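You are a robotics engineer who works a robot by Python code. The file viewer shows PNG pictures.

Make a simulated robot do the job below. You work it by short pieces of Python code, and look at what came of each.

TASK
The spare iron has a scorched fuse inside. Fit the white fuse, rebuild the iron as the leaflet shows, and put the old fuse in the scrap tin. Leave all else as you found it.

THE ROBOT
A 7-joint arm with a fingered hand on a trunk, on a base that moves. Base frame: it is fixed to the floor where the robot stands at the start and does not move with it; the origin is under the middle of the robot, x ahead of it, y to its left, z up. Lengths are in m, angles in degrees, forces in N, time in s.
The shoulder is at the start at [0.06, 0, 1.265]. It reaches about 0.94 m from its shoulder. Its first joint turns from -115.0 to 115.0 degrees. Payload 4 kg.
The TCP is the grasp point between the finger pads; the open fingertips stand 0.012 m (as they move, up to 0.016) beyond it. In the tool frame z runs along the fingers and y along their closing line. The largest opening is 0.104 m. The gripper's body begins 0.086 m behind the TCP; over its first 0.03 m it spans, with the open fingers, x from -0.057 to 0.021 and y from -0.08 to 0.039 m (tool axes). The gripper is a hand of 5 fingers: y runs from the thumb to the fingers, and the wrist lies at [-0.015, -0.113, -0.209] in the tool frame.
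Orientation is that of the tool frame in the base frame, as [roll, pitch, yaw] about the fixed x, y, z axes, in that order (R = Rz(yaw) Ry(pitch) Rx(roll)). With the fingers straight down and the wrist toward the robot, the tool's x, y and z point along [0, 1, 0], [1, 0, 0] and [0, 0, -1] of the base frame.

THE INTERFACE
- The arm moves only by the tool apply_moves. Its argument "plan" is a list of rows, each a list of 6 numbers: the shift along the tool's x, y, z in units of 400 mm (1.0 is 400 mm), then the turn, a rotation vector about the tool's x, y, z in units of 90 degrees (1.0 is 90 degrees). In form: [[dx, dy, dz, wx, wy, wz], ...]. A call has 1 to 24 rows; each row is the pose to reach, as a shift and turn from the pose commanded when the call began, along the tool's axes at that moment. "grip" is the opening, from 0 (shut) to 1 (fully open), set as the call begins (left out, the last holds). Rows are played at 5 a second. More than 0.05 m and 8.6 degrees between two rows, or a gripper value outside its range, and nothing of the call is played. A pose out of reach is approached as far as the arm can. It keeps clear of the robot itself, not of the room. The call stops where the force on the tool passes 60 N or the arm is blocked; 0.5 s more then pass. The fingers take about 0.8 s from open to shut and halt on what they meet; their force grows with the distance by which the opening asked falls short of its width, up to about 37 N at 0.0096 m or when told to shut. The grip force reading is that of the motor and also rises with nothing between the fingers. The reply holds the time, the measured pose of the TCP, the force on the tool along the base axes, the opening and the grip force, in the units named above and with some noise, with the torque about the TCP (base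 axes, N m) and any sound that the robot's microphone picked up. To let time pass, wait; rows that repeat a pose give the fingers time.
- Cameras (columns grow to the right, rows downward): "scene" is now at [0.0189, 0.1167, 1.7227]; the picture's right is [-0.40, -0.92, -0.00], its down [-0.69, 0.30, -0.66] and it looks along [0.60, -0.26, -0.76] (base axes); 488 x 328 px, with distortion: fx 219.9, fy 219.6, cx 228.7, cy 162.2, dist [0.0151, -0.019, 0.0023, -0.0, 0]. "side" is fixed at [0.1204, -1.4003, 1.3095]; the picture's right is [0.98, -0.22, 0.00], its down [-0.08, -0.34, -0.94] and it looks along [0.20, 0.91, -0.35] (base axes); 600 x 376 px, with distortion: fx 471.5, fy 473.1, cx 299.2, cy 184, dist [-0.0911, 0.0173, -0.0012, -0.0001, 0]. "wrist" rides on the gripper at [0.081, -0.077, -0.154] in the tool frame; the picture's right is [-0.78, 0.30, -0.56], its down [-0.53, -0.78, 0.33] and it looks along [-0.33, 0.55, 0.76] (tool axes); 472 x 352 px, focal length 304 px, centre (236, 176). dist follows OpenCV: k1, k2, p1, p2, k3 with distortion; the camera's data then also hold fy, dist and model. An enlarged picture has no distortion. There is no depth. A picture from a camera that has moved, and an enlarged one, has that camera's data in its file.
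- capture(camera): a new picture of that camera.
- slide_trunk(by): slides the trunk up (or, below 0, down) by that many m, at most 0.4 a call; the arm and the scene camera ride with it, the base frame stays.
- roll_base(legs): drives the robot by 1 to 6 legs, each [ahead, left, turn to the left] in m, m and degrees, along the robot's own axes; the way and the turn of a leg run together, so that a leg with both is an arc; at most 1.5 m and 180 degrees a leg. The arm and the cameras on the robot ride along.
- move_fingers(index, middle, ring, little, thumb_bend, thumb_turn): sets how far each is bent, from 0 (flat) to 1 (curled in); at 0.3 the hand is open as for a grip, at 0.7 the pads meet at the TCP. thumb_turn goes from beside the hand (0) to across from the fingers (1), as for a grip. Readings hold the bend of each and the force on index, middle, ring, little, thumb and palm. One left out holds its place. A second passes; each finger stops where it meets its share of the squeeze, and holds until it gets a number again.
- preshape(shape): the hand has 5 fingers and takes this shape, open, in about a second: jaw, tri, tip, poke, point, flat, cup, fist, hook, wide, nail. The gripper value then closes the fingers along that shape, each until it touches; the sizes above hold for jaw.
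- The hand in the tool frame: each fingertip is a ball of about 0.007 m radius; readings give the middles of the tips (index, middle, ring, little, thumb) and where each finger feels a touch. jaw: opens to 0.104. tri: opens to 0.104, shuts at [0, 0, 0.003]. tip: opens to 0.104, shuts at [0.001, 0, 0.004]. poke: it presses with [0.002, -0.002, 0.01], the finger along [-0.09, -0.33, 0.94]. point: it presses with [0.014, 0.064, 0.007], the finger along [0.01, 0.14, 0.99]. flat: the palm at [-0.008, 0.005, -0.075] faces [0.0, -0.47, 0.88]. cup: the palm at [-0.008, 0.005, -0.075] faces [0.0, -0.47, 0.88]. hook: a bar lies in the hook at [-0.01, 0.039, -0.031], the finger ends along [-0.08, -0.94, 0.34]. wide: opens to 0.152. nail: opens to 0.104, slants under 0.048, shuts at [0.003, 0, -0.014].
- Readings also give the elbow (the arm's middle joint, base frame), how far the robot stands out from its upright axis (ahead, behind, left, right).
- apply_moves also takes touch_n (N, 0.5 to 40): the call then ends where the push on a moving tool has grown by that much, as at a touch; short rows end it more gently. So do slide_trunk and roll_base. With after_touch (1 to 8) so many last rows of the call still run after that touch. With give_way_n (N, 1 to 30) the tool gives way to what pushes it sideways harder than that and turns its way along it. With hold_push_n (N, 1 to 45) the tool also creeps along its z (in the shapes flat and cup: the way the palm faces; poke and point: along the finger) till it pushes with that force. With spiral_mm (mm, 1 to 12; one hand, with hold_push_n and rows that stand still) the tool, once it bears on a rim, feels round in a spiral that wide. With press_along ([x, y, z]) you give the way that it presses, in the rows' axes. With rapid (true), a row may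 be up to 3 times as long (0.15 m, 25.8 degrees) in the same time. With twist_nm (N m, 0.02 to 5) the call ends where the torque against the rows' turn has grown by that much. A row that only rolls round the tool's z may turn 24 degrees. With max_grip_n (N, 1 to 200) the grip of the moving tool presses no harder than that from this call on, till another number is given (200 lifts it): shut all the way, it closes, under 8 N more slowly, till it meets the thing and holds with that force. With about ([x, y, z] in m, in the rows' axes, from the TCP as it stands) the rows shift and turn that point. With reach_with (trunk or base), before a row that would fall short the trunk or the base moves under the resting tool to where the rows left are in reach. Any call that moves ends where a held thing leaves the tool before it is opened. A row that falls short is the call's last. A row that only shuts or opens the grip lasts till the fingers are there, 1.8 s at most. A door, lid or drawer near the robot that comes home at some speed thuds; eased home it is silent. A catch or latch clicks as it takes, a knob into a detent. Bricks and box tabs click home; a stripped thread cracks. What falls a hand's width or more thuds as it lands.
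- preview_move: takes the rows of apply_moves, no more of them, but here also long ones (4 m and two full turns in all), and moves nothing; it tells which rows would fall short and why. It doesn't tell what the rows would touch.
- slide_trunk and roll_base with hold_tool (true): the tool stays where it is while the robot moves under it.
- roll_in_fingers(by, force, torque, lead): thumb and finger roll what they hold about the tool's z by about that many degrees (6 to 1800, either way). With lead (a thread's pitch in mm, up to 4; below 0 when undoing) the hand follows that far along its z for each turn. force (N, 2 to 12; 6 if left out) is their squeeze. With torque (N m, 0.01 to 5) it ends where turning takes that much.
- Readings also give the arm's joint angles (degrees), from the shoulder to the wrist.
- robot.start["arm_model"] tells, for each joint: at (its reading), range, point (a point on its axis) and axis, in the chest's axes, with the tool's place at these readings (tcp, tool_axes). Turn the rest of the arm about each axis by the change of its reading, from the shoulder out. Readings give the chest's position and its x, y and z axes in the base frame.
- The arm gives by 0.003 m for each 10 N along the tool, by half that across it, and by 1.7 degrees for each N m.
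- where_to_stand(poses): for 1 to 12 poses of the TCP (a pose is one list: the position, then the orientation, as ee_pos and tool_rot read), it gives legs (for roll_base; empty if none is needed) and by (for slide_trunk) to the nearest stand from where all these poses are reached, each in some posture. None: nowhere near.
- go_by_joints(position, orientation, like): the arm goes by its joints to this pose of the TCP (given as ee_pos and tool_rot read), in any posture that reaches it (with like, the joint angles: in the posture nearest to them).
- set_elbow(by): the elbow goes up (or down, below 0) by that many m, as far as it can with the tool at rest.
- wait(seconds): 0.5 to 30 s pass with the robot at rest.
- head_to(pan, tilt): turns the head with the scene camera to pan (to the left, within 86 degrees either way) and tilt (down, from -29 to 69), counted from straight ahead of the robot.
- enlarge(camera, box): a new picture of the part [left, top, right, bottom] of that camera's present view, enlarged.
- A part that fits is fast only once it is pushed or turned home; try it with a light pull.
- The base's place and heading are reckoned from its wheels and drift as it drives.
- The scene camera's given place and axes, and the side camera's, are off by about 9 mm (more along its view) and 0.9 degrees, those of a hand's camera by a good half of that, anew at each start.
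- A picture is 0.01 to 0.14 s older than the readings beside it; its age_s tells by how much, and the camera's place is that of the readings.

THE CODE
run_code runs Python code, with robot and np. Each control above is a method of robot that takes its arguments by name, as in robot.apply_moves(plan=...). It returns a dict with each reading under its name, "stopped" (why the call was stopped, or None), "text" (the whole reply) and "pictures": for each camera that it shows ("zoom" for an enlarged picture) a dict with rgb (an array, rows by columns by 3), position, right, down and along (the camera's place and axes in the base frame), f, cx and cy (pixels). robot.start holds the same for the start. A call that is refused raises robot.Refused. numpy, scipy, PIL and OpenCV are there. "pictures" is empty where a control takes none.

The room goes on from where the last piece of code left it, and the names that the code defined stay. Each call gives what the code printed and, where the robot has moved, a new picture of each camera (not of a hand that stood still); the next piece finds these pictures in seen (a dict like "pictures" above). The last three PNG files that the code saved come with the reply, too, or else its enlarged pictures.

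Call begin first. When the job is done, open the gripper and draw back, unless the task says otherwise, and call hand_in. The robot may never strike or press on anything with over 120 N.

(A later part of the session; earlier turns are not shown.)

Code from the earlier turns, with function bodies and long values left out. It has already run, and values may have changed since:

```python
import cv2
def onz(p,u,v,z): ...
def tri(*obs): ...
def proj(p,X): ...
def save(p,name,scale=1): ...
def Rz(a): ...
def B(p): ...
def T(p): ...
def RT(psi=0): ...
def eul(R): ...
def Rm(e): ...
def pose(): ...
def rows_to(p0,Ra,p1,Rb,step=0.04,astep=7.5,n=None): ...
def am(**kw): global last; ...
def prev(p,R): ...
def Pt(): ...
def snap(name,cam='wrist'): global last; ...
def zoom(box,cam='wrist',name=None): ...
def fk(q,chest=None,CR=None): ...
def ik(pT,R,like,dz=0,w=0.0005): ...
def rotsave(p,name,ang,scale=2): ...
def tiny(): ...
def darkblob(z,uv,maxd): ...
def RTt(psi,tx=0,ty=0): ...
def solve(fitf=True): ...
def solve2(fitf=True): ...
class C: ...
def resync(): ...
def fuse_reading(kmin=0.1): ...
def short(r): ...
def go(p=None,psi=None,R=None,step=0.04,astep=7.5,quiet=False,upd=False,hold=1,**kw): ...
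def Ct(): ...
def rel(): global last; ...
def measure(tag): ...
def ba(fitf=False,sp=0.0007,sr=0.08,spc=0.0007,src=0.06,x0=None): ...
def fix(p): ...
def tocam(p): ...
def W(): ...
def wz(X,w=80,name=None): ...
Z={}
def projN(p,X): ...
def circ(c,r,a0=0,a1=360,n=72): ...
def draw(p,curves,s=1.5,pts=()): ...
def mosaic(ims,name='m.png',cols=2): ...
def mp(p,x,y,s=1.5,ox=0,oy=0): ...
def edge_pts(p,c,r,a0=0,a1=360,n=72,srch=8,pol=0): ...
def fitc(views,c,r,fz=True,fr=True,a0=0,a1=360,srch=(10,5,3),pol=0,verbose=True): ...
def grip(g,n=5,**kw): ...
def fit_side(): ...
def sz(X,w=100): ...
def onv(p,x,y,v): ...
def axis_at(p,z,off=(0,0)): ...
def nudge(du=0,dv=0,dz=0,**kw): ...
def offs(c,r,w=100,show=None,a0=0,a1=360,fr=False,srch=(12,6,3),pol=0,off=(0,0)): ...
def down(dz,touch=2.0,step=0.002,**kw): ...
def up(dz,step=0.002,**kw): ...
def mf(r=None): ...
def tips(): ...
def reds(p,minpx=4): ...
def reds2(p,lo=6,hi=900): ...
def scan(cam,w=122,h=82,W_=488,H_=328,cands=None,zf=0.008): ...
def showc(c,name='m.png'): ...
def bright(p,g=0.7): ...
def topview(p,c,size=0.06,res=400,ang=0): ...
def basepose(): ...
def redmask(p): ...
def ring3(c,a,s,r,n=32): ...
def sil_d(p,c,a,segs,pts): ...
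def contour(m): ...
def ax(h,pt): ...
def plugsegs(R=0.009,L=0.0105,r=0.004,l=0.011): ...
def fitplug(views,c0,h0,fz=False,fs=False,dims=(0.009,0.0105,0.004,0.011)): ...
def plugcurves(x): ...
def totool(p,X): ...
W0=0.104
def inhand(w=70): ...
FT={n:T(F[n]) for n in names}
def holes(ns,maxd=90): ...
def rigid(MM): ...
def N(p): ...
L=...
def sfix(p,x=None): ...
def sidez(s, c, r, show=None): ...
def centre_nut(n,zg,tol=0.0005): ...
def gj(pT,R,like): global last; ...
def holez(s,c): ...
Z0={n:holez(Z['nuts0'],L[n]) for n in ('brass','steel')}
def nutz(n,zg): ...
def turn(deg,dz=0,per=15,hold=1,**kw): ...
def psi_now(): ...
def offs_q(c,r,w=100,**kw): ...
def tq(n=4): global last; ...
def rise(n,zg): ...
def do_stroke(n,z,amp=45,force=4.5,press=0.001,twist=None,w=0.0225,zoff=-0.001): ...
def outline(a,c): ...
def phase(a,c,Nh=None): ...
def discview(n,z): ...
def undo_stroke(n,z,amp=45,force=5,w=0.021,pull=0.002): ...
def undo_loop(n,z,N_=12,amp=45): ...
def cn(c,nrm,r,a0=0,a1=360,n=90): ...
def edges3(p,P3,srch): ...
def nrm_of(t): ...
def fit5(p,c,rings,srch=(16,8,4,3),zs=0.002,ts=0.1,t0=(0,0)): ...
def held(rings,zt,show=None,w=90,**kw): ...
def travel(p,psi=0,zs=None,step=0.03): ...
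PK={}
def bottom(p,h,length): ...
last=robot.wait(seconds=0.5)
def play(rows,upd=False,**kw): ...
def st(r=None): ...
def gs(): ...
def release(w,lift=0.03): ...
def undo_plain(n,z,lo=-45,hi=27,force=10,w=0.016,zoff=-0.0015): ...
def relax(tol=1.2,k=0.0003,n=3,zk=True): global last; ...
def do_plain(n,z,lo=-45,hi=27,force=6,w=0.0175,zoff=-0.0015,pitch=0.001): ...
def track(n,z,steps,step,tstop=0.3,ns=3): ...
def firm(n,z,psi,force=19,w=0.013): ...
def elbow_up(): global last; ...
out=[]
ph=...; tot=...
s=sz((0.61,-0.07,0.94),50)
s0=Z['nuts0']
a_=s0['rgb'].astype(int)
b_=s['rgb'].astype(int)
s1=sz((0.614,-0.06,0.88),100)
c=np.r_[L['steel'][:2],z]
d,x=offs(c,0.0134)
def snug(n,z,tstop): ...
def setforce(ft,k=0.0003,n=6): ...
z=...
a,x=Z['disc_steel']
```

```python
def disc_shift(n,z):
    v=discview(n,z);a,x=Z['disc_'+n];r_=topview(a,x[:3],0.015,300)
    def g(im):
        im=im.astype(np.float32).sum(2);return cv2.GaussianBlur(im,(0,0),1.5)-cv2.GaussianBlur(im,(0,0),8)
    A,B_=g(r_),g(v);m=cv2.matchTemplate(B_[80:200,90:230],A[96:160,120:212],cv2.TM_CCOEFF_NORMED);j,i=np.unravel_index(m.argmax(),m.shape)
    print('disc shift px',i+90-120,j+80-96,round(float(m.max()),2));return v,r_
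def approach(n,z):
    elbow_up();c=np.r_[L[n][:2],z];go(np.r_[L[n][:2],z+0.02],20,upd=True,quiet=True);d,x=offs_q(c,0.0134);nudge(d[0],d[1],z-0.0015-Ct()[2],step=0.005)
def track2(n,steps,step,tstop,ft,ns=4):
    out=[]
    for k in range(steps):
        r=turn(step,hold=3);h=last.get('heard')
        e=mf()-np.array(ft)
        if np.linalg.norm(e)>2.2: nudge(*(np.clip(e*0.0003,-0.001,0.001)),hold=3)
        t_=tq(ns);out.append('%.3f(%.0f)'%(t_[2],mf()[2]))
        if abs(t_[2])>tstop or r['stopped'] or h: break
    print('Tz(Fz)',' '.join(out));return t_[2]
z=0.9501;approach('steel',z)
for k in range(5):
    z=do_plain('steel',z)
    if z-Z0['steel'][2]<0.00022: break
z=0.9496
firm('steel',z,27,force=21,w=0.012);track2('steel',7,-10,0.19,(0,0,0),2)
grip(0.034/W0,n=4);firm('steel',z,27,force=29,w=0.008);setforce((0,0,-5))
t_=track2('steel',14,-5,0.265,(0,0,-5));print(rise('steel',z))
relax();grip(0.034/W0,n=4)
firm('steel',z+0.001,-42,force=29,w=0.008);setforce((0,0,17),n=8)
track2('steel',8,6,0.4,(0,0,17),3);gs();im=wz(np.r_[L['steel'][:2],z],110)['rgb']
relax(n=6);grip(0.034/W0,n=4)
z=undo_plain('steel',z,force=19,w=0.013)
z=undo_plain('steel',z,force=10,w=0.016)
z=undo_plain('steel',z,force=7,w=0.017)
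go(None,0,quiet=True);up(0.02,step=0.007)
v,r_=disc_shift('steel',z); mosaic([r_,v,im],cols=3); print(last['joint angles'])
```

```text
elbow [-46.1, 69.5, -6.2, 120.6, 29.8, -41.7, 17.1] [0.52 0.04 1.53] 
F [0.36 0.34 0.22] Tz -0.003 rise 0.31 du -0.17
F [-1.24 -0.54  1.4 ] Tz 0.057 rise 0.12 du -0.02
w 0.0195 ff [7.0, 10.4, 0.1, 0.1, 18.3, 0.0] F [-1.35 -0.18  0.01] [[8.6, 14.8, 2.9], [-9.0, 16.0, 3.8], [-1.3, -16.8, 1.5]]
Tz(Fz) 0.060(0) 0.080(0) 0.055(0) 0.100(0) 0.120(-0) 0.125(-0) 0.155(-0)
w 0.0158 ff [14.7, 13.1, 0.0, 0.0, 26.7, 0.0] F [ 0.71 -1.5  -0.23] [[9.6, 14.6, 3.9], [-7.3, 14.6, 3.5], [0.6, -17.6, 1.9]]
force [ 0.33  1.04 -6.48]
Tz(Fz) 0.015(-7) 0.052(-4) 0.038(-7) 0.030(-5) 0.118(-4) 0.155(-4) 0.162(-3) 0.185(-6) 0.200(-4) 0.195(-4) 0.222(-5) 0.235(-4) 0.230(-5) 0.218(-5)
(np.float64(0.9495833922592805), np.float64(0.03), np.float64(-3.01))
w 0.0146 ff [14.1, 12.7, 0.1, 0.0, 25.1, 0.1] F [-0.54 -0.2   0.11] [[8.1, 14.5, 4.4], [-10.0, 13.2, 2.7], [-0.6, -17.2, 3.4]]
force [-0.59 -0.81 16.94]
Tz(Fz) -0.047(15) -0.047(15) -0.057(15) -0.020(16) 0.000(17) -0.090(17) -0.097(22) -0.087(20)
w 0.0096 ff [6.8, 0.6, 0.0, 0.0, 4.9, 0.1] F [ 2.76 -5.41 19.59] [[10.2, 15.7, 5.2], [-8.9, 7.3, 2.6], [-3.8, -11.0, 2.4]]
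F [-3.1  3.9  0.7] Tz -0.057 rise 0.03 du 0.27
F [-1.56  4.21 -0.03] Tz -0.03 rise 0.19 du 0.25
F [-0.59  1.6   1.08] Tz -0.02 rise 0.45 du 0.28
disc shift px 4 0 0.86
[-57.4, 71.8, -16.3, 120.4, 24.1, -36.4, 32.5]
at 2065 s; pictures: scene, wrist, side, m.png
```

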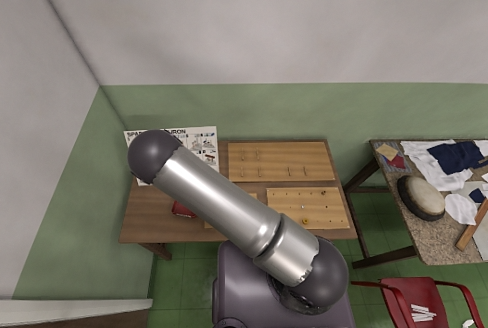

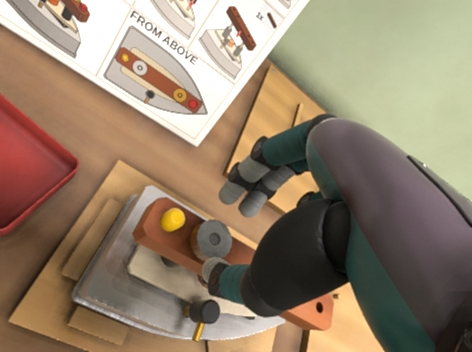

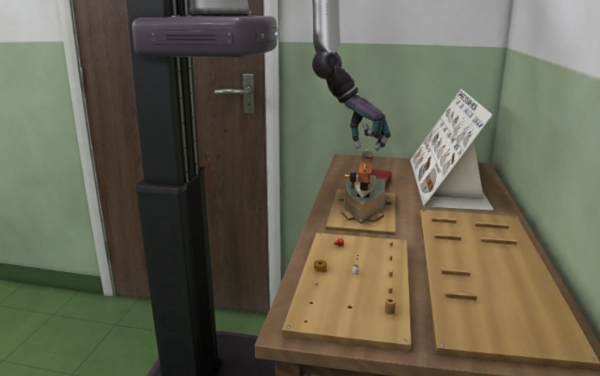

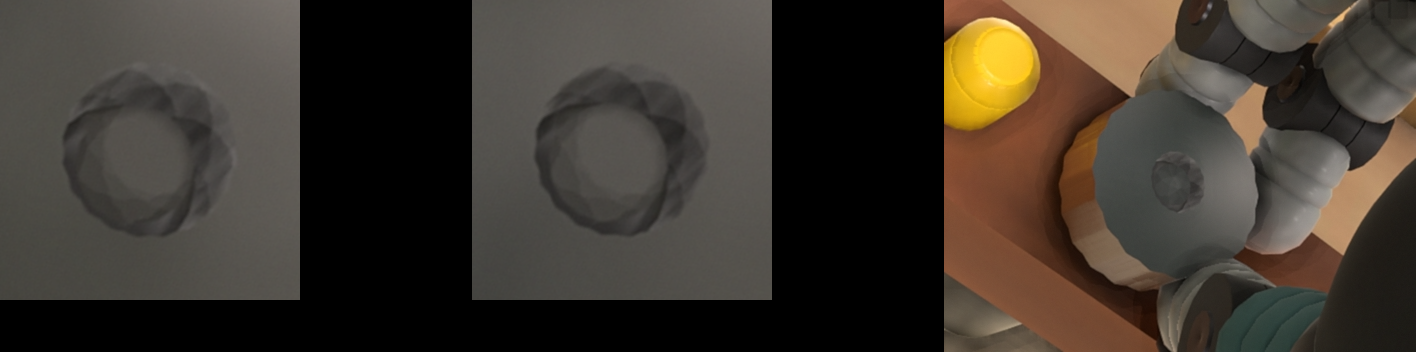

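```python
approach('steel',z)
for k in range(2): z=undo_plain('steel',z,force=7,w=0.017)
go(None,0,quiet=True);up(0.02,step=0.007)
v,r_=disc_shift('steel',z);up(0.03,step=0.01);mosaic([r_,v,sz((0.614,-0.06,0.89),110)['rgb']],cols=3)
```

```text
elbow [-40.3, 69.1, -1.0, 120.4, 32.2, -44.2, 9.9] [0.54 0.01 1.53] 
F [-0.2   1.35  0.04] Tz -0.013 rise 0.69 du 0.27
F [-0.69 -0.3   0.13] Tz 0.0 rise 0.94 du 0.27
disc shift px 6 3 0.69
at 2094 s; pictures: scene, wrist, side, m.png
```

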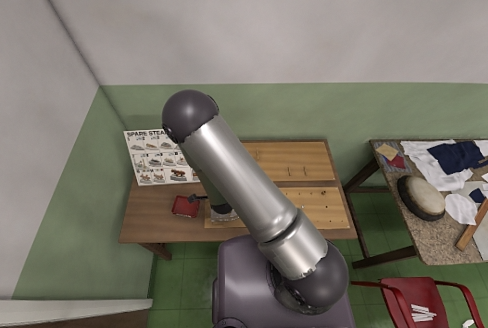

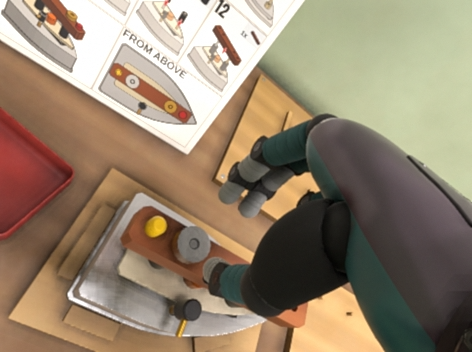

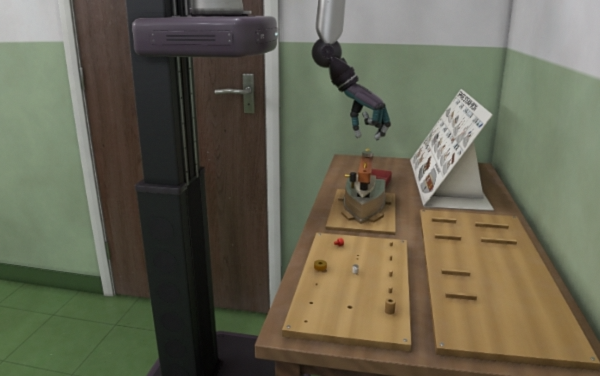

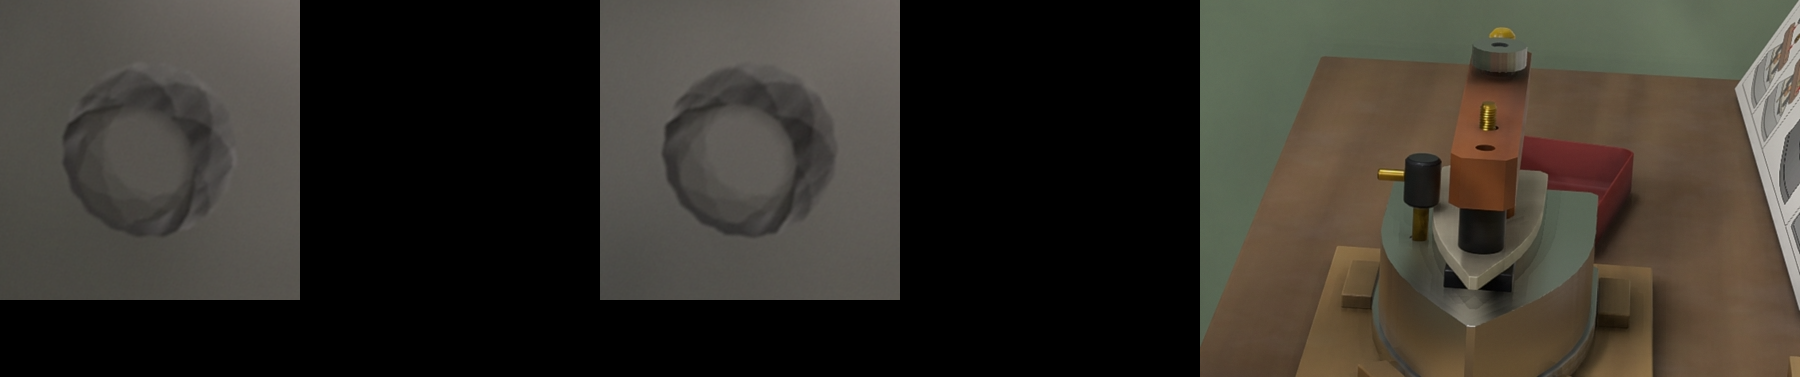

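```python
approach('steel',z)
for k in range(5): z=undo_plain('steel',z,force=6,w=0.0175)
go(None,0,quiet=True);up(0.02,step=0.007)
v,r_=disc_shift('steel',z);mosaic([r_,v])
```

```text
elbow [-43.4, 63.8, -4.1, 124.1, 31.1, -41.2, 12.5] [0.52 0.01 1.56] 
F [-1.49  2.12  0.12] Tz -0.023 rise 1.14 du 0.32
F [2.68 1.3  0.48] Tz -0.013 rise 1.4 du 0.24
F [0.7  1.94 0.25] Tz 0.0 rise 1.61 du 0.25
F [-0.29  1.43  0.08] Tz -0.037 rise 1.87 du 0.29
F [-0.22  0.98 -0.19] Tz -0.007 rise 2.1 du 0.35
disc shift px -2 -6 0.75
at 2152 s; pictures: scene, wrist, side, m.png
```

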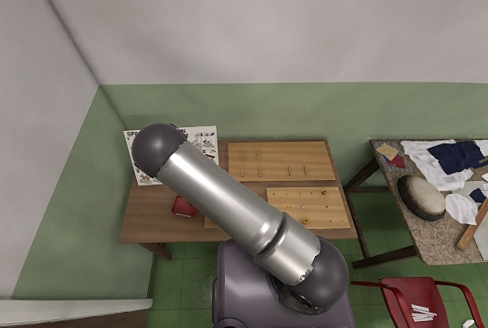

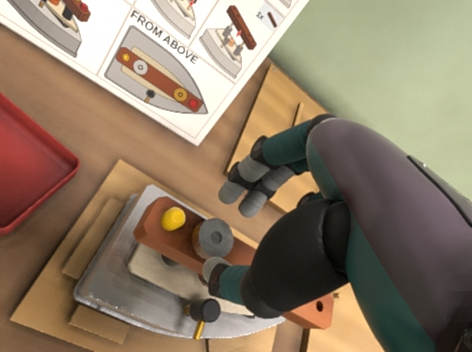

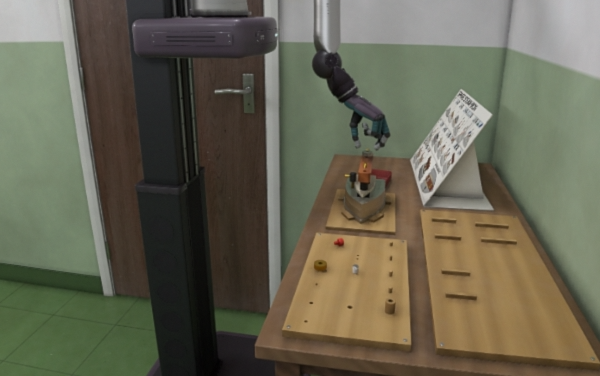

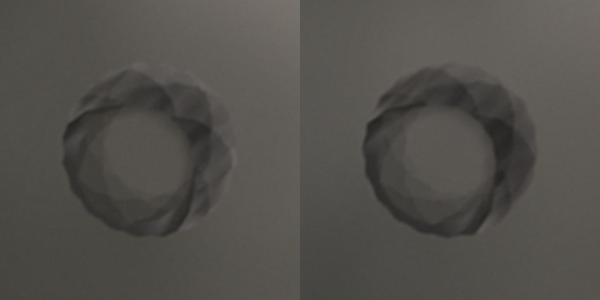

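```python
approach('steel',z)
for k in range(12):
    z=do_plain('steel',z,pitch=0.00125)
    if z-Z0['steel'][2]<0.00022: break
    if k==5: go(None,0,quiet=True);up(0.02,step=0.007);approach('steel',z)
z=0.9496
firm('steel',z,27,force=21,w=0.012);track('steel',z,7,-10,0.19,2)
grip(0.034/W0,n=4);firm('steel',z,27,force=27,w=0.009);track('steel',z,9,-7,0.235,3)
grip(0.034/W0,n=4);firm('steel',z,27,force=33,w=0.006)
im=[wz(np.r_[L['steel'][:2],z],110)['rgb']]
t_=track('steel',z,13,-5,0.305,4);print(rise('steel',z));gs()
mosaic(im+[wz(np.r_[L['steel'][:2],z],110)['rgb']])
```

```text
elbow [-50.9, 70.0, -10.5, 120.5, 27.9, -39.0, 23.1] [0.5  0.05 1.52] 
F [-0.42 -0.71  0.08] Tz 0.01 rise 1.86 du 0.38
F [-2.58 -2.42  0.09] Tz 0.02 rise 1.64 du 0.13
F [-2.18 -1.46  0.72] Tz 0.007 rise 1.39 du 0.42
F [-3.1  -1.62  0.03] Tz 0.027 rise 1.17 du 0.25
F [-1.71 -1.47  1.01] Tz 0.02 rise 0.92 du 0.43
F [-5.87 -2.56  0.32] Tz 0.01 rise 0.73 du 0.26
elbow [-51.1, 71.0, -10.5, 120.1, 28.0, -39.8, 23.5] [0.5  0.05 1.52] 
F [-3.16  0.41 -0.09] Tz 0.033 rise 0.46 du 0.51
F [-4.84  0.22  1.17] Tz 0.033 rise 0.25 du 0.4
F [-1.33 -0.73  1.07] Tz 0.063 rise 0.06 du 0.62
w 0.0179 ff [11.1, 10.2, 0.0, 0.0, 19.2, 0.0] F [ 0.93 -0.88  0.35] [[8.8, 16.0, 4.2], [-7.6, 14.7, 2.8], [-0.3, -17.5, 1.8]]
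hand/nut:Tz(F) -10/-12:0.055(1.2) -20/-23:0.040(1.0) -30/-29:0.040(1.7) -40/-38:0.105(2.6) -50/-47:0.100(1.8) -60/-56:0.120(1.2) -70/-66:0.160(1.5)
w 0.0198 ff [7.8, 6.7, 0.0, 0.0, 14.3, 0.1] F [-1.53  1.32 -0.02] [[8.6, 15.8, 3.5], [-9.8, 16.1, 2.7], [0.1, -15.5, 2.1]]
hand/nut:Tz(F) -7/-1:0.080(2.5) -14/-9:0.173(2.2) -21/-16:0.190(2.9) -28/-21:0.163(0.8) -35/-28:0.190(1.1) -42/-34:0.203(2.0) -49/-37:0.220(2.2) -56/-42:0.147(2.1) -63/-45:0.187(2.8)
w 0.0158 ff [14.2, 14.1, 0.0, 0.1, 28.5, 0.0] F [-1.02  0.43 -0.24] [[8.3, 16.0, 4.6], [-10.8, 15.2, 3.1], [-1.1, -15.1, 1.8]]
hand/nut:Tz(F) -5/-1:0.205(4.3) -10/-10:0.092(6.1) -15/-20:0.008(3.6) -20/-21:0.132(1.4) -25/-18:0.052(8.9) -30/-19:0.242(2.8) -35/-24:0.278(2.5) -40/-26:-0.022(9.5) -45/-26:-0.100(5.0) -50/-26:-0.020(3.3) -55/-27:0.032(2.8) -60/-27:0.065(3.1) -65/-27:-0.040(6.2)
(np.float64(0.9458354043188968), np.float64(-3.72), np.float64(-2.71))
w 0.0073 ff [5.7, 0.1, 0.0, 0.0, 5.1, 0.0] F [-3.81 -4.91  0.05] [[8.6, 13.9, 3.1], [-8.8, 6.4, 2.3], [0.6, -11.9, 3.2]]
at 2371 s; pictures: scene, wrist, side, m.png
```

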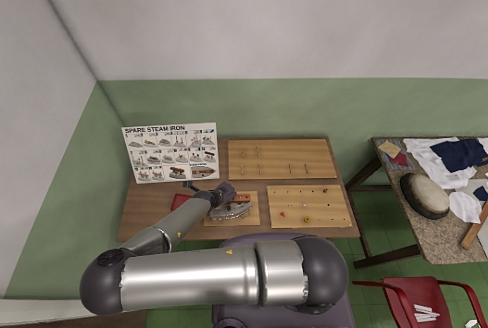

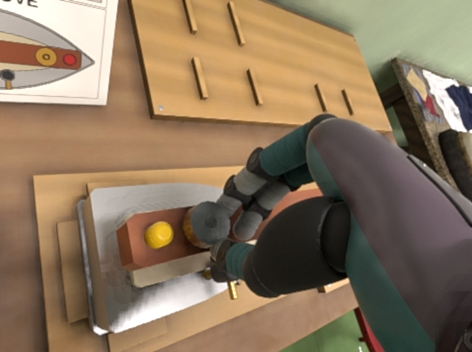

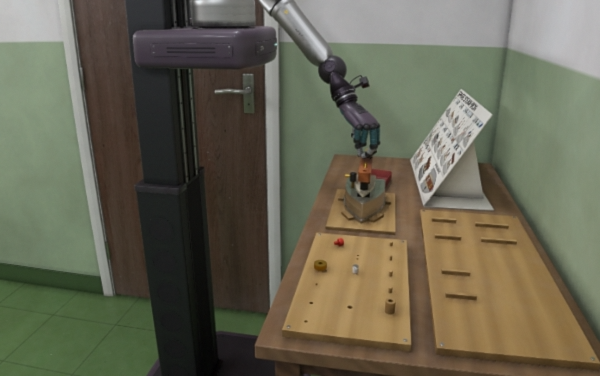

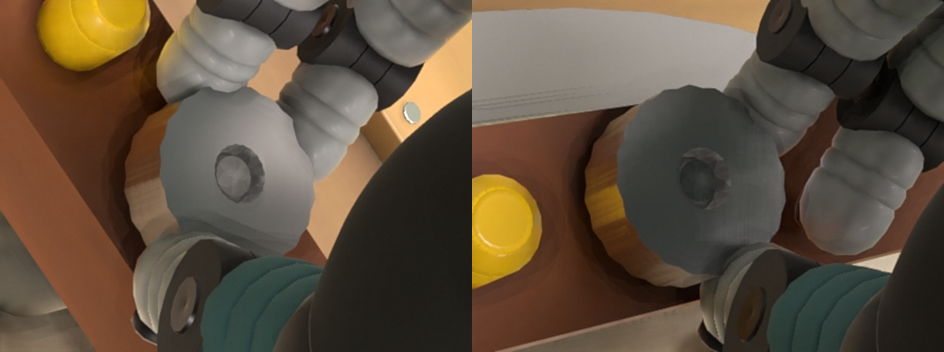

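```python
nudge(-0.001,-0.0015,0);grip(0.036/W0,n=5);gs();up(0.03,step=0.006)
print(last['joint angles'],last['chest position'],last['trunk travel left (down, up)'])
go((0.60,-0.05,1.02),0,quiet=True);elbow_up();elbow_up()
print(rise('steel',0.9495),last['chest position'])
mosaic([sz((0.614,-0.06,0.89),110)['rgb'],W()['rgb']])
```

```text
w 0.0368 ff [0.1, 0.3, 0.1, 0.1, 0.0, 0.0] F [-0.45 -0.61  0.27] [[8.1, 24.9, 4.0], [-9.4, 25.1, 4.2], [0.1, -25.8, 2.0]]
[-93.0, 82.8, -46.7, 116.7, 76.0, 13.7, 37.3] [0.1313, -0.2741, 1.3778] [-0.957, 0.033]
elbow [-47.8, 56.1, -12.3, 132.4, 23.0, -38.5, 21.4] [0.48 0.01 1.57] 
elbow [-37.0, 55.1, -2.2, 132.4, 28.6, -42.5, 9.0] [ 0.52 -0.03  1.58] 
(np.float64(0.9497242048792847), np.float64(0.17), np.float64(0.3)) [0.1314, -0.2751, 1.3759]
at 2380 s; pictures: scene, wrist, side, m.png
```

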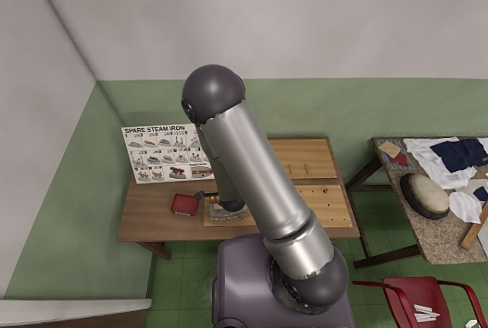

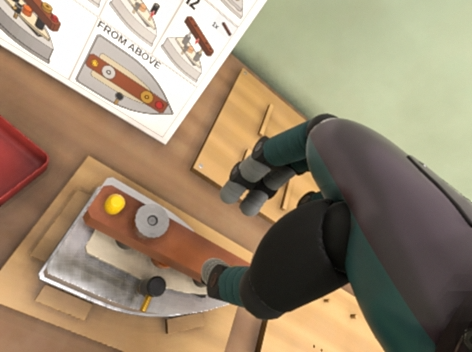

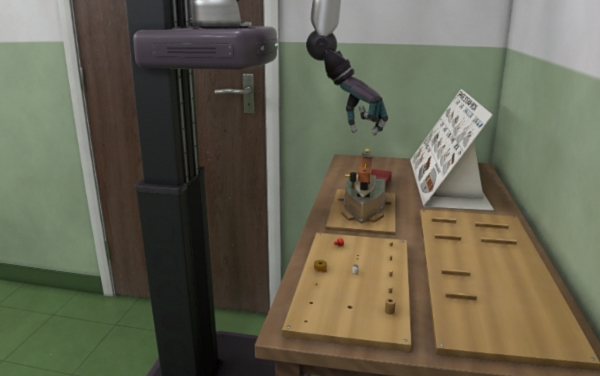

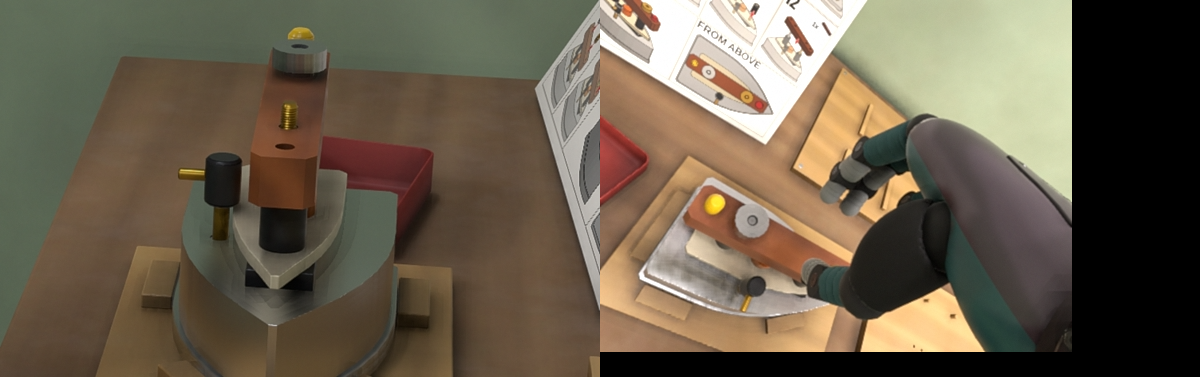

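```python
last=robot.slide_trunk(by=0.028,hold_tool=True);resync()
z=0.9495;travel((*L['steel'][:2],0.97),0);d,x=offs(np.r_[L['steel'][:2],z],0.0134);L['steel'][:2]=x[:2]*0.5+L['steel'][:2]*0.5;print(rise('steel',z))
go(None,-40,quiet=True);d,x=offs_q(np.r_[L['steel'][:2],z],0.0134);nudge(d[0],d[1],0.9483-Ct()[2],step=0.005)
firm('steel',z,-42,force=27,w=0.009)
out=[]
for j in range(9):
    r=turn(7,hold=3);t_=tq(3);out.append('%.3f(%.1f)'%(t_[2],np.linalg.norm(mf()[:2])))
print(' '.join(out));gs();grip(0.034/W0,n=4)
z=undo_plain('steel',z,force=19,w=0.013)
z=undo_plain('steel',z,force=10,w=0.016)
for k in range(2): z=undo_plain('steel',z,force=7,w=0.017)
go(None,0,quiet=True);up(0.02,step=0.007)
v,r_=disc_shift('steel',z);mosaic([r_,v])
```

```text
target [ 0.6104 -0.0163  0.9495  0.0134] offset mm [0.42 0.9 ] tcp z 0.9703
(np.float64(0.9495719892803907), np.float64(0.02), np.float64(0.31))
w 0.0157 ff [13.8, 9.1, 0.0, 0.1, 22.2, 0.0] F [1.2  1.22 0.04] [[8.1, 14.3, 4.9], [-9.7, 13.6, 4.1], [0.3, -17.4, 2.0]]
-0.037(2.2) -0.160(3.0) -0.183(4.6) -0.197(4.1) -0.177(2.9) -0.157(4.8) -0.143(3.9) -0.153(5.5) -0.153(4.1)
w 0.015 ff [17.8, 21.7, 0.0, 0.0, 21.6, 0.0] F [ 2.75 -3.1   0.25] [[8.1, 15.3, 4.0], [-8.2, 15.3, 4.1], [0.0, -17.1, 2.7]]
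F [ 1.38 -0.49  1.1 ] Tz -0.03 rise 0.28 du 0.16
F [ 1.48 -0.99 -0.24] Tz 0.02 rise 0.49 du 0.14
F [-0.48  2.02  0.  ] Tz -0.023 rise 0.72 du 0.17
F [-0.31 -0.15 -0.15] Tz -0.017 rise 0.98 du 0.19
disc shift px 4 0 0.69
at 2460 s; pictures: scene, wrist, side, m.png
```

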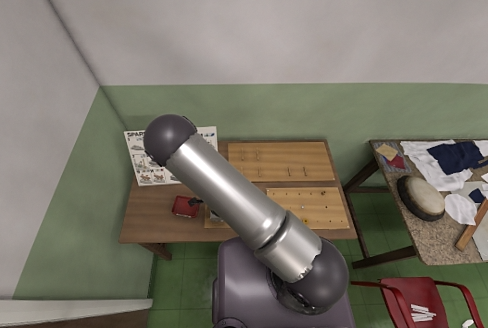

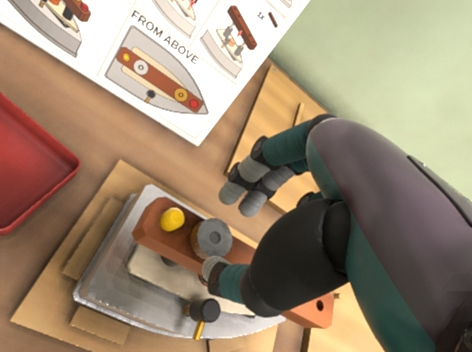

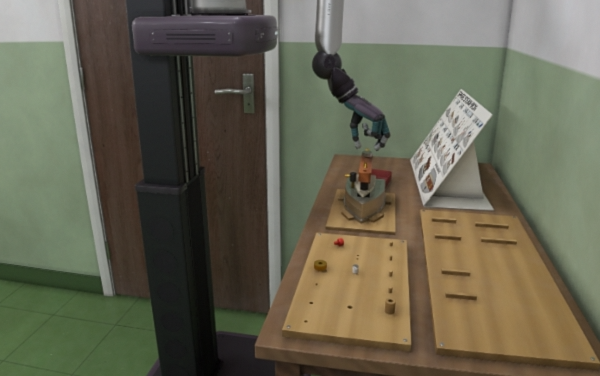

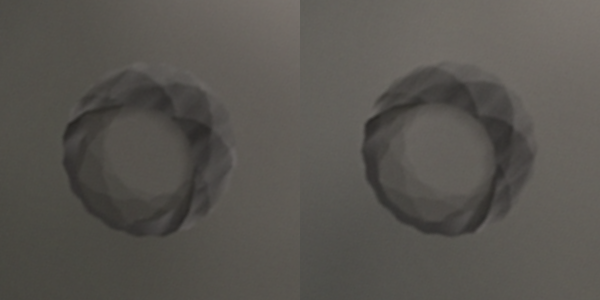

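```python
up(0.05,step=0.02);elbow_up()
def mfing(**kw):
    global last
    last=robot.move_fingers(**kw);ft=(np.array(last['fingertips'])*1000).round(1)
    print(kw,'bend',last['bend'],'I',ft[0],'M',ft[1],'R',ft[2],'L',ft[3],'T',ft[4],'ff',last['finger forces'],last['stopped'] or '')
last=robot.preshape(shape='tip');grip(0.036/W0,n=5);print(last['bend'],tips())
mfing(ring=0.5)
mfing(ring=0.6,index=0.6,thumb_bend=0.6)
mfing(ring=0.66,index=0.66,thumb_bend=0.66)
mfing(thumb_turn=0.9)
mfing(thumb_turn=1.0,little=0.6)
s=sz(Pt(),90);mosaic([s['rgb'],W()['rgb']])
```

```text
elbow [-45.0, 60.1, -5.1, 125.6, 33.0, -38.6, 11.4] [0.5  0.01 1.58] 
[0.55, 0.93, 0.95, 0.96, 0.56, 1.0] [[0.1, 24.8, 4.7], [-8.2, -4.7, -46.9], [0.0, -26.2, 2.9]]
{'ring': 0.5} bend [0.55, 0.93, 0.89, 0.96, 0.56, 1.0] I [ 0.1 24.8  4.7] M [ -8.2  -4.7 -46.9] R [-27.3  -5.3 -45.3] L [-37.   -8.4 -61.9] T [  0.  -26.2   2.9] ff [0.0, 0.1, 0.0, 0.0, 0.1, 0.0] 
{'ring': 0.6, 'index': 0.6, 'thumb_bend': 0.6} bend [0.6, 0.93, 0.81, 0.96, 0.6, 1.0] I [ 6.5 19.6  4. ] M [ -8.2  -4.7 -46.9] R [-25.1   0.8 -32.1] L [-35.8  -8.  -62. ] T [  0.7 -20.7   3.1] ff [0.1, 0.1, 0.0, 0.1, 0.0, 0.0] 
{'ring': 0.66, 'index': 0.66, 'thumb_bend': 0.66} bend [0.66, 0.93, 0.8, 0.96, 0.66, 1.0] I [ 5.9 12.   3.9] M [ -8.2  -4.7 -46.9] R [-25.6  -1.8 -27.1] L [-35.8  -8.  -62. ] T [  0.4 -13.    3.1] ff [0.0, 0.1, 0.0, 0.1, 0.0, 0.0] 
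{'thumb_turn': 0.9} bend [0.66, 0.93, 0.78, 0.96, 0.66, 0.96] I [ 5.9 12.   3.9] M [ -8.2  -4.7 -46.9] R [-25.7  -2.8 -21.8] L [-35.8  -8.  -62. ] T [ 10.6 -14.8   3.6] ff [0.0, 0.0, 0.0, 0.0, 0.0, 0.1] 
{'thumb_turn': 1.0, 'little': 0.6} bend [0.66, 0.93, 0.76, 0.91, 0.67, 1.0] I [ 5.9 12.   3.9] M [ -8.2  -4.7 -46.9] R [-26.6  -0.2 -16.5] L [-37.8  -8.1 -54. ] T [ -0.2 -12.5   3. ] ff [0.0, 0.0, 0.1, 0.1, 0.0, 0.0]
at 2473 s; pictures: scene, wrist, side, m.png
```

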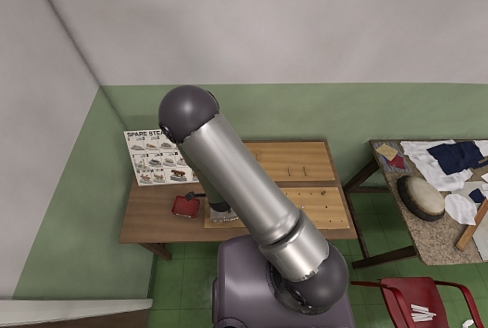

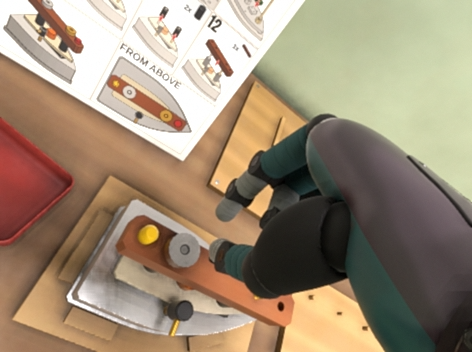

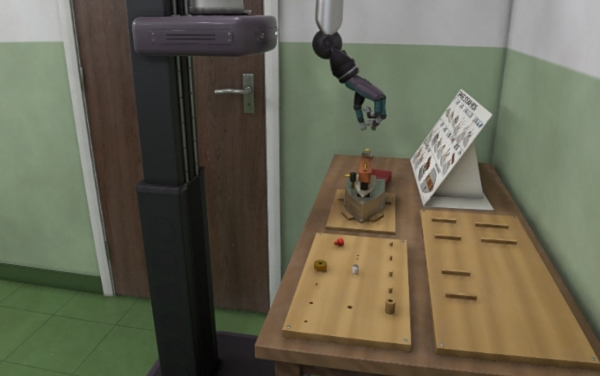

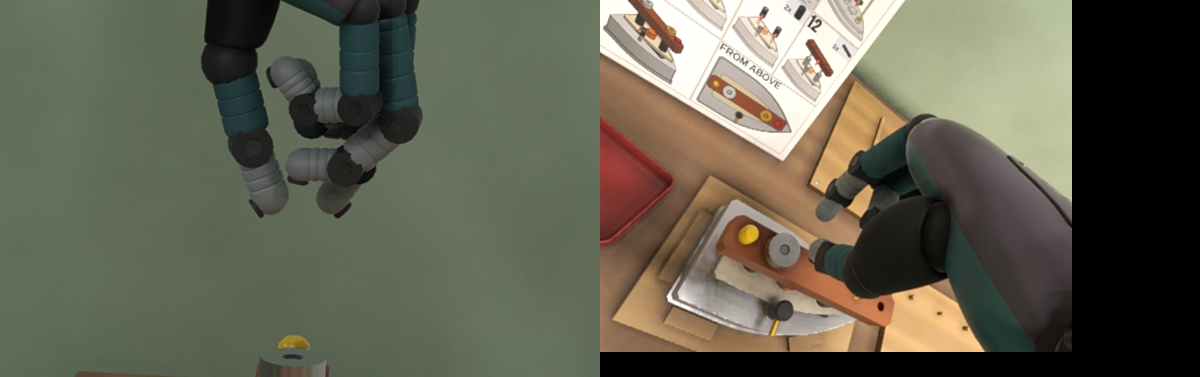

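```python
play([[0]*6]*2,max_grip_n=20);last=robot.preshape(shape='tri');grip(0.035/W0,n=5)
z=0.9505;approach('steel',z)
for k in range(6):
    z=do_plain('steel',z,pitch=0.00125)
    if z-Z0['steel'][2]<0.00033: break
z=0.9496
def short_tighten(n,z,force,w,psi0,deg,ns=4):
    firm(n,z,psi0,force=force,w=w);c=np.r_[L[n][:2],z];ph=phase(wz(c,80),c,20)[1];tot=0;out=[];tm=0
    for k in range(int(deg/7)):
        turn(-7,hold=3);t_=tq(ns);am_,p2=phase(wz(c,80),c,20);tot+=(p2-ph+3.5+9)%18-9-3.5;ph=p2
        out.append('%.0f:%.3f(%.1f)'%(tot,t_[2],np.linalg.norm(mf()[:2])));tm=max(tm,t_[2])
        if t_[2]>0.28 or np.linalg.norm(mf()[:2])>7.5 or last.get('heard'): break
    print(' '.join(out));grip(0.034/W0,n=4);return tm
short_tighten('steel',z,19,0.013,27,63,2)
short_tighten('steel',z,23,0.011,27,49,2)
go(None,0,quiet=True);up(0.02,step=0.007);approach('steel',z)
for k in range(4):
    tm=short_tighten('steel',z,28,0.009,22,35)
    if tm>0.262: break
print(rise('steel',z),last['joint angles']);tiny()
```

```text
elbow [-44.9, 60.1, -5.1, 125.6, 32.9, -38.6, 11.5] [0.5  0.01 1.58] 
F [-0.83  0.07  0.56] Tz 0.013 rise 0.76 du -0.05
F [-0.95  1.27  0.15] Tz 0.02 rise 0.5 du -0.05
F [-2.25 -0.8  -0.14] Tz 0.037 rise 0.32 du 0.04
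w 0.0184 ff [5.1, 7.2, 0.1, 0.0, 13.0, 0.0] F [-0.41  0.15  0.84] [[9.0, 14.9, 3.0], [-8.3, 14.2, 4.7], [0.0, -19.6, 3.4]]
-2:0.040(3.2) -8:0.060(1.5) -14:0.045(2.1) -16:0.065(2.8) -26:0.075(2.3) -32:0.080(2.6) -38:0.120(3.3) -45:0.070(3.2) -51:0.090(3.9)
w 0.0167 ff [15.8, 15.5, 0.0, 0.0, 18.3, 0.1] F [ 1.58 -4.95  0.84] [[8.8, 16.9, 4.0], [-8.2, 12.7, 1.9], [1.1, -16.0, 2.1]]
-3:0.060(1.8) -9:0.110(3.4) -17:0.180(2.8) -23:0.155(4.2) -30:0.180(4.6) -37:0.165(4.7) -43:0.210(4.5)
elbow [-39.7, 70.1, -0.6, 120.2, 32.1, -45.4, 9.4] [0.54 0.01 1.52] 
w 0.0151 ff [10.3, 11.9, 0.0, 0.1, 21.1, 0.0] F [ 0.89 -0.28 -0.19] [[9.4, 14.3, 4.0], [-8.6, 15.7, 4.2], [-0.5, -18.7, 3.2]]
-0:0.065(1.9) -1:0.148(3.6) -7:0.173(3.2) -9:0.198(3.3) -15:0.235(2.6)
w 0.0176 ff [13.6, 11.9, 0.1, 0.0, 24.2, 0.1] F [-1.33  1.09  0.18] [[8.4, 16.5, 2.8], [-8.4, 15.3, 3.1], [0.2, -17.3, 2.3]]
-2:0.153(1.9) -6:0.238(2.7) -18:0.128(2.1) -19:0.212(0.6) -25:0.278(2.6)
(np.float64(0.9495810158704099), np.float64(0.03), np.float64(0.43)) [-41.3, 73.1, 1.8, 115.2, 48.3, -43.3, 8.4]
at 2602 s; pictures: scene, wrist, side, t.png
```

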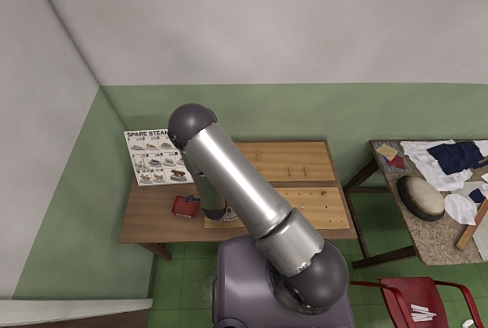

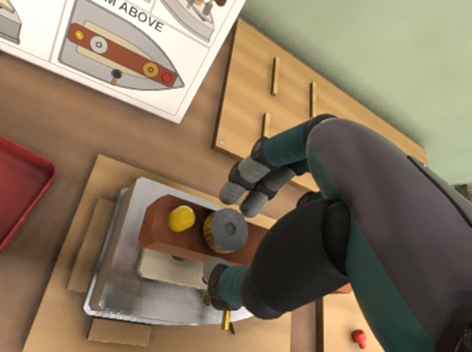

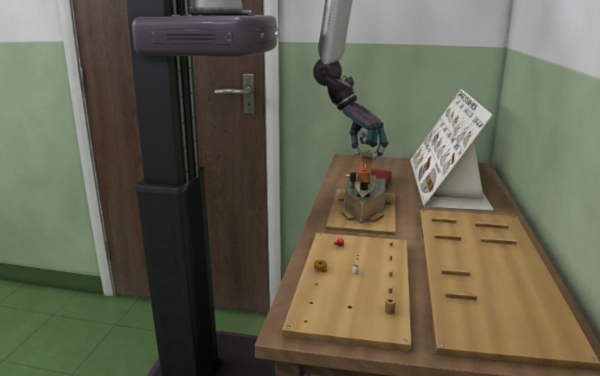

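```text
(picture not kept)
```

```python
import inspect
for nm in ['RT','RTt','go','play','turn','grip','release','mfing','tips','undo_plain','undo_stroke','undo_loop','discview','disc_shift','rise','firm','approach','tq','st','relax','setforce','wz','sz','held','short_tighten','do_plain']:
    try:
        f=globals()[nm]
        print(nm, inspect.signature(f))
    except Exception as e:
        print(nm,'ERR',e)
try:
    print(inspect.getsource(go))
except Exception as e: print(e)
print(L); print(FT); print(PK); print(Z)
r=robot.wait(seconds=0.5); print(r['text'])
```

```text
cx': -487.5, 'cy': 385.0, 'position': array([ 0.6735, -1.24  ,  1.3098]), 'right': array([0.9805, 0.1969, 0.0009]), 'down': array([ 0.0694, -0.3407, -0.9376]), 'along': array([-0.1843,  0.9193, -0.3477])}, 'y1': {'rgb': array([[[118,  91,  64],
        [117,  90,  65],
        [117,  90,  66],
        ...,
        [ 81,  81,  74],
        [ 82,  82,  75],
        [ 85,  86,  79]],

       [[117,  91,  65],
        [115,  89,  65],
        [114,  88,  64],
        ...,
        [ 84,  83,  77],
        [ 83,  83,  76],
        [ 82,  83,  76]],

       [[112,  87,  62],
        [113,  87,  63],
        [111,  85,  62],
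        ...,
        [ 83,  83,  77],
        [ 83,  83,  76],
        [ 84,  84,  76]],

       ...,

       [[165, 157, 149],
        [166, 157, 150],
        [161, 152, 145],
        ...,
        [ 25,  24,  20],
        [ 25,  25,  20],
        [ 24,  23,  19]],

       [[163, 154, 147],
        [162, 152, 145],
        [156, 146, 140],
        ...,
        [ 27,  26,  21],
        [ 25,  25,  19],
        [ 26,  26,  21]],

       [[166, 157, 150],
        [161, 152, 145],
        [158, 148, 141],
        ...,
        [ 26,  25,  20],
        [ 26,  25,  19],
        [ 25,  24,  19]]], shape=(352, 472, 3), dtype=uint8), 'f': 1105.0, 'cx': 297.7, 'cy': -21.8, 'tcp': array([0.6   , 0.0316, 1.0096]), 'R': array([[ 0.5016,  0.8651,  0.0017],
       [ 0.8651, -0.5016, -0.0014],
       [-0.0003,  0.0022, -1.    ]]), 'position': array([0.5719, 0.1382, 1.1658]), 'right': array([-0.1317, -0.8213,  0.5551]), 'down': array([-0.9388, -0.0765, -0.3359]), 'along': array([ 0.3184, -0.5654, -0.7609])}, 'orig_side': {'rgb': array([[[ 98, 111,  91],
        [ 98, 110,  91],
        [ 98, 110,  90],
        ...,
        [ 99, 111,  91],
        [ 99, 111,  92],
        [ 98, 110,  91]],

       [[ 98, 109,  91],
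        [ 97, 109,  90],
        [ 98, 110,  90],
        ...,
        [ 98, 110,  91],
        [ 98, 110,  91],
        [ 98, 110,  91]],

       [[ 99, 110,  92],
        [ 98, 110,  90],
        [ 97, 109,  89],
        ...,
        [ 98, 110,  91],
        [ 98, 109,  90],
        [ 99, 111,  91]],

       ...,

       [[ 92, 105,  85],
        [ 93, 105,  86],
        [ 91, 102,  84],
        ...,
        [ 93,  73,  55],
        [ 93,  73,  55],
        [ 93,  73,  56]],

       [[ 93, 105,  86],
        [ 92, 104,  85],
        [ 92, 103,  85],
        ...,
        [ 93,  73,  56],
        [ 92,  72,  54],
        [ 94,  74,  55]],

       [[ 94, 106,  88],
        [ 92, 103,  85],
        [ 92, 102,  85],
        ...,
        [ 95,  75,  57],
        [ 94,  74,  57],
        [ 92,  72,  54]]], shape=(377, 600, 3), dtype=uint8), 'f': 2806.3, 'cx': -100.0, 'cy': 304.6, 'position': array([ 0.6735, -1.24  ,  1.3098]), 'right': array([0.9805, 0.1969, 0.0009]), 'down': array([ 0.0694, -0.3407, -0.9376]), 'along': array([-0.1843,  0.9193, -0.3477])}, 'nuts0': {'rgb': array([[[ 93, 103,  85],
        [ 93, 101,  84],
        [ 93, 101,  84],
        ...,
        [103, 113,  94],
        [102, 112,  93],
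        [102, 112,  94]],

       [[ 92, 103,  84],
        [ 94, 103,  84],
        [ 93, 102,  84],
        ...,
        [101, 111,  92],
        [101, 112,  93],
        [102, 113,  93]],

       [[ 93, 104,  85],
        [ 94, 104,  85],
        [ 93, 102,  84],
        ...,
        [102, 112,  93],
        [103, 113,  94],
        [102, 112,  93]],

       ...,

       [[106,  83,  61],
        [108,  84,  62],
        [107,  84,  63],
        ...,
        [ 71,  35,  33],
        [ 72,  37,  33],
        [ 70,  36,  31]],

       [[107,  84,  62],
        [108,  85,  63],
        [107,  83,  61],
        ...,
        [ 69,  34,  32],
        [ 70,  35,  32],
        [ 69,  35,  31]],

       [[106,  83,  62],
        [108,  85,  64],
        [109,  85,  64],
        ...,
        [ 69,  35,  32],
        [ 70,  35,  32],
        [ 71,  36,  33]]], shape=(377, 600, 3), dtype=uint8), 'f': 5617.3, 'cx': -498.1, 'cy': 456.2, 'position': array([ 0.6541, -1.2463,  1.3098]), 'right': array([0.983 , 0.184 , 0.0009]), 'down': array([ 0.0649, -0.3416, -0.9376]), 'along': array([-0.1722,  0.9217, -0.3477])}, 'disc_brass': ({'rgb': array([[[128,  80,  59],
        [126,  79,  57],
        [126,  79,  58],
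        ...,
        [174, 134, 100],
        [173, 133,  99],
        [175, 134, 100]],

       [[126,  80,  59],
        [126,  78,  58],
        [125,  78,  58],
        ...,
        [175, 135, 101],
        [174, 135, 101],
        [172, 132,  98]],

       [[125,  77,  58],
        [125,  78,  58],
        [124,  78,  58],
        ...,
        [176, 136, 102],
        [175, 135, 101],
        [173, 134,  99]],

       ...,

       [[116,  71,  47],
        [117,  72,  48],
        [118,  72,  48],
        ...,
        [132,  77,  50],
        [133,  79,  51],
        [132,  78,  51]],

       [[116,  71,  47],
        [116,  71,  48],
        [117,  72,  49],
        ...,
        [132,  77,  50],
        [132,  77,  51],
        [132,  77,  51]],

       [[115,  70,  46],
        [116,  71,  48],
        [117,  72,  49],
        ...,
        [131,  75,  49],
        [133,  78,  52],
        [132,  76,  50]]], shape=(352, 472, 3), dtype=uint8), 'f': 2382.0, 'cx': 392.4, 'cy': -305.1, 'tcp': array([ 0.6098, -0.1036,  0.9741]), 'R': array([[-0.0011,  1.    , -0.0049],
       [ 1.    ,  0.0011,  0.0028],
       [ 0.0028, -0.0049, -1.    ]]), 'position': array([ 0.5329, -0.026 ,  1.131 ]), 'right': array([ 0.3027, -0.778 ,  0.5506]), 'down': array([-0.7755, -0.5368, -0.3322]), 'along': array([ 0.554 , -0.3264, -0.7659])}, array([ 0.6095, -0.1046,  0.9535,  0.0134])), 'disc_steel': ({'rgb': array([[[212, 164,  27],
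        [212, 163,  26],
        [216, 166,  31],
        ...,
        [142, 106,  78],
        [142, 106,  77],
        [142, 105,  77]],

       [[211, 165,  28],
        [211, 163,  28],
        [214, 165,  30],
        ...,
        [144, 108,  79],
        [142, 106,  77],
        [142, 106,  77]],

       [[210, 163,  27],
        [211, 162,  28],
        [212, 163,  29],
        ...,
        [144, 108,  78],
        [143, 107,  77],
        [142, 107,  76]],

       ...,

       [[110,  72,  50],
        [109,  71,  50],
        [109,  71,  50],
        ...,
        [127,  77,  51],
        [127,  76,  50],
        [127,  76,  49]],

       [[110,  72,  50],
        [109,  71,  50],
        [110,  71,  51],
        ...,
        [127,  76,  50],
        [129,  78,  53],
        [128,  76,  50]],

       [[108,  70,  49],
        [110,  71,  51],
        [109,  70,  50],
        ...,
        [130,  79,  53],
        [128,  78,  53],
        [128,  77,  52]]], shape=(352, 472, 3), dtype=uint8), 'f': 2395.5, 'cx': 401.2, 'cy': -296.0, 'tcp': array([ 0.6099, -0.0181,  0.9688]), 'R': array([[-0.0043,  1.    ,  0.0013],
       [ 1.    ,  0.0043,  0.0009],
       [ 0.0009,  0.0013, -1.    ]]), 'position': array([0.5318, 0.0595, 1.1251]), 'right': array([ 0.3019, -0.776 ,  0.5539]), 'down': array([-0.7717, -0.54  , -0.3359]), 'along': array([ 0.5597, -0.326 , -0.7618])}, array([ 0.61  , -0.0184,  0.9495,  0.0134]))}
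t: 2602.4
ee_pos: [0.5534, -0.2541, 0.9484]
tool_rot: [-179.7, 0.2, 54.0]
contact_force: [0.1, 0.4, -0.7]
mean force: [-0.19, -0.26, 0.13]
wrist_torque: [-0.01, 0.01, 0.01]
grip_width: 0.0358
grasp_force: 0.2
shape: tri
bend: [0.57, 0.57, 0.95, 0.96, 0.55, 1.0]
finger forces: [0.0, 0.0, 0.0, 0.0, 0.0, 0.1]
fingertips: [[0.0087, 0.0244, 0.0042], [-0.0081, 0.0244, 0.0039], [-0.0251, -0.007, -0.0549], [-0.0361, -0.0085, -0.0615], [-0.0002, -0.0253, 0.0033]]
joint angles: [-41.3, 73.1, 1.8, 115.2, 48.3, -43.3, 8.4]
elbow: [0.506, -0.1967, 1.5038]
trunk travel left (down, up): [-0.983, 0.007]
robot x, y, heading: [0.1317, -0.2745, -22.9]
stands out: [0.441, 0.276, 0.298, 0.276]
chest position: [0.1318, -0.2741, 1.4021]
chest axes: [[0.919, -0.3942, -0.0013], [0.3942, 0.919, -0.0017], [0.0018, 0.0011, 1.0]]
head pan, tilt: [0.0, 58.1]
at 2602 s; pictures: scene, wrist, side
```

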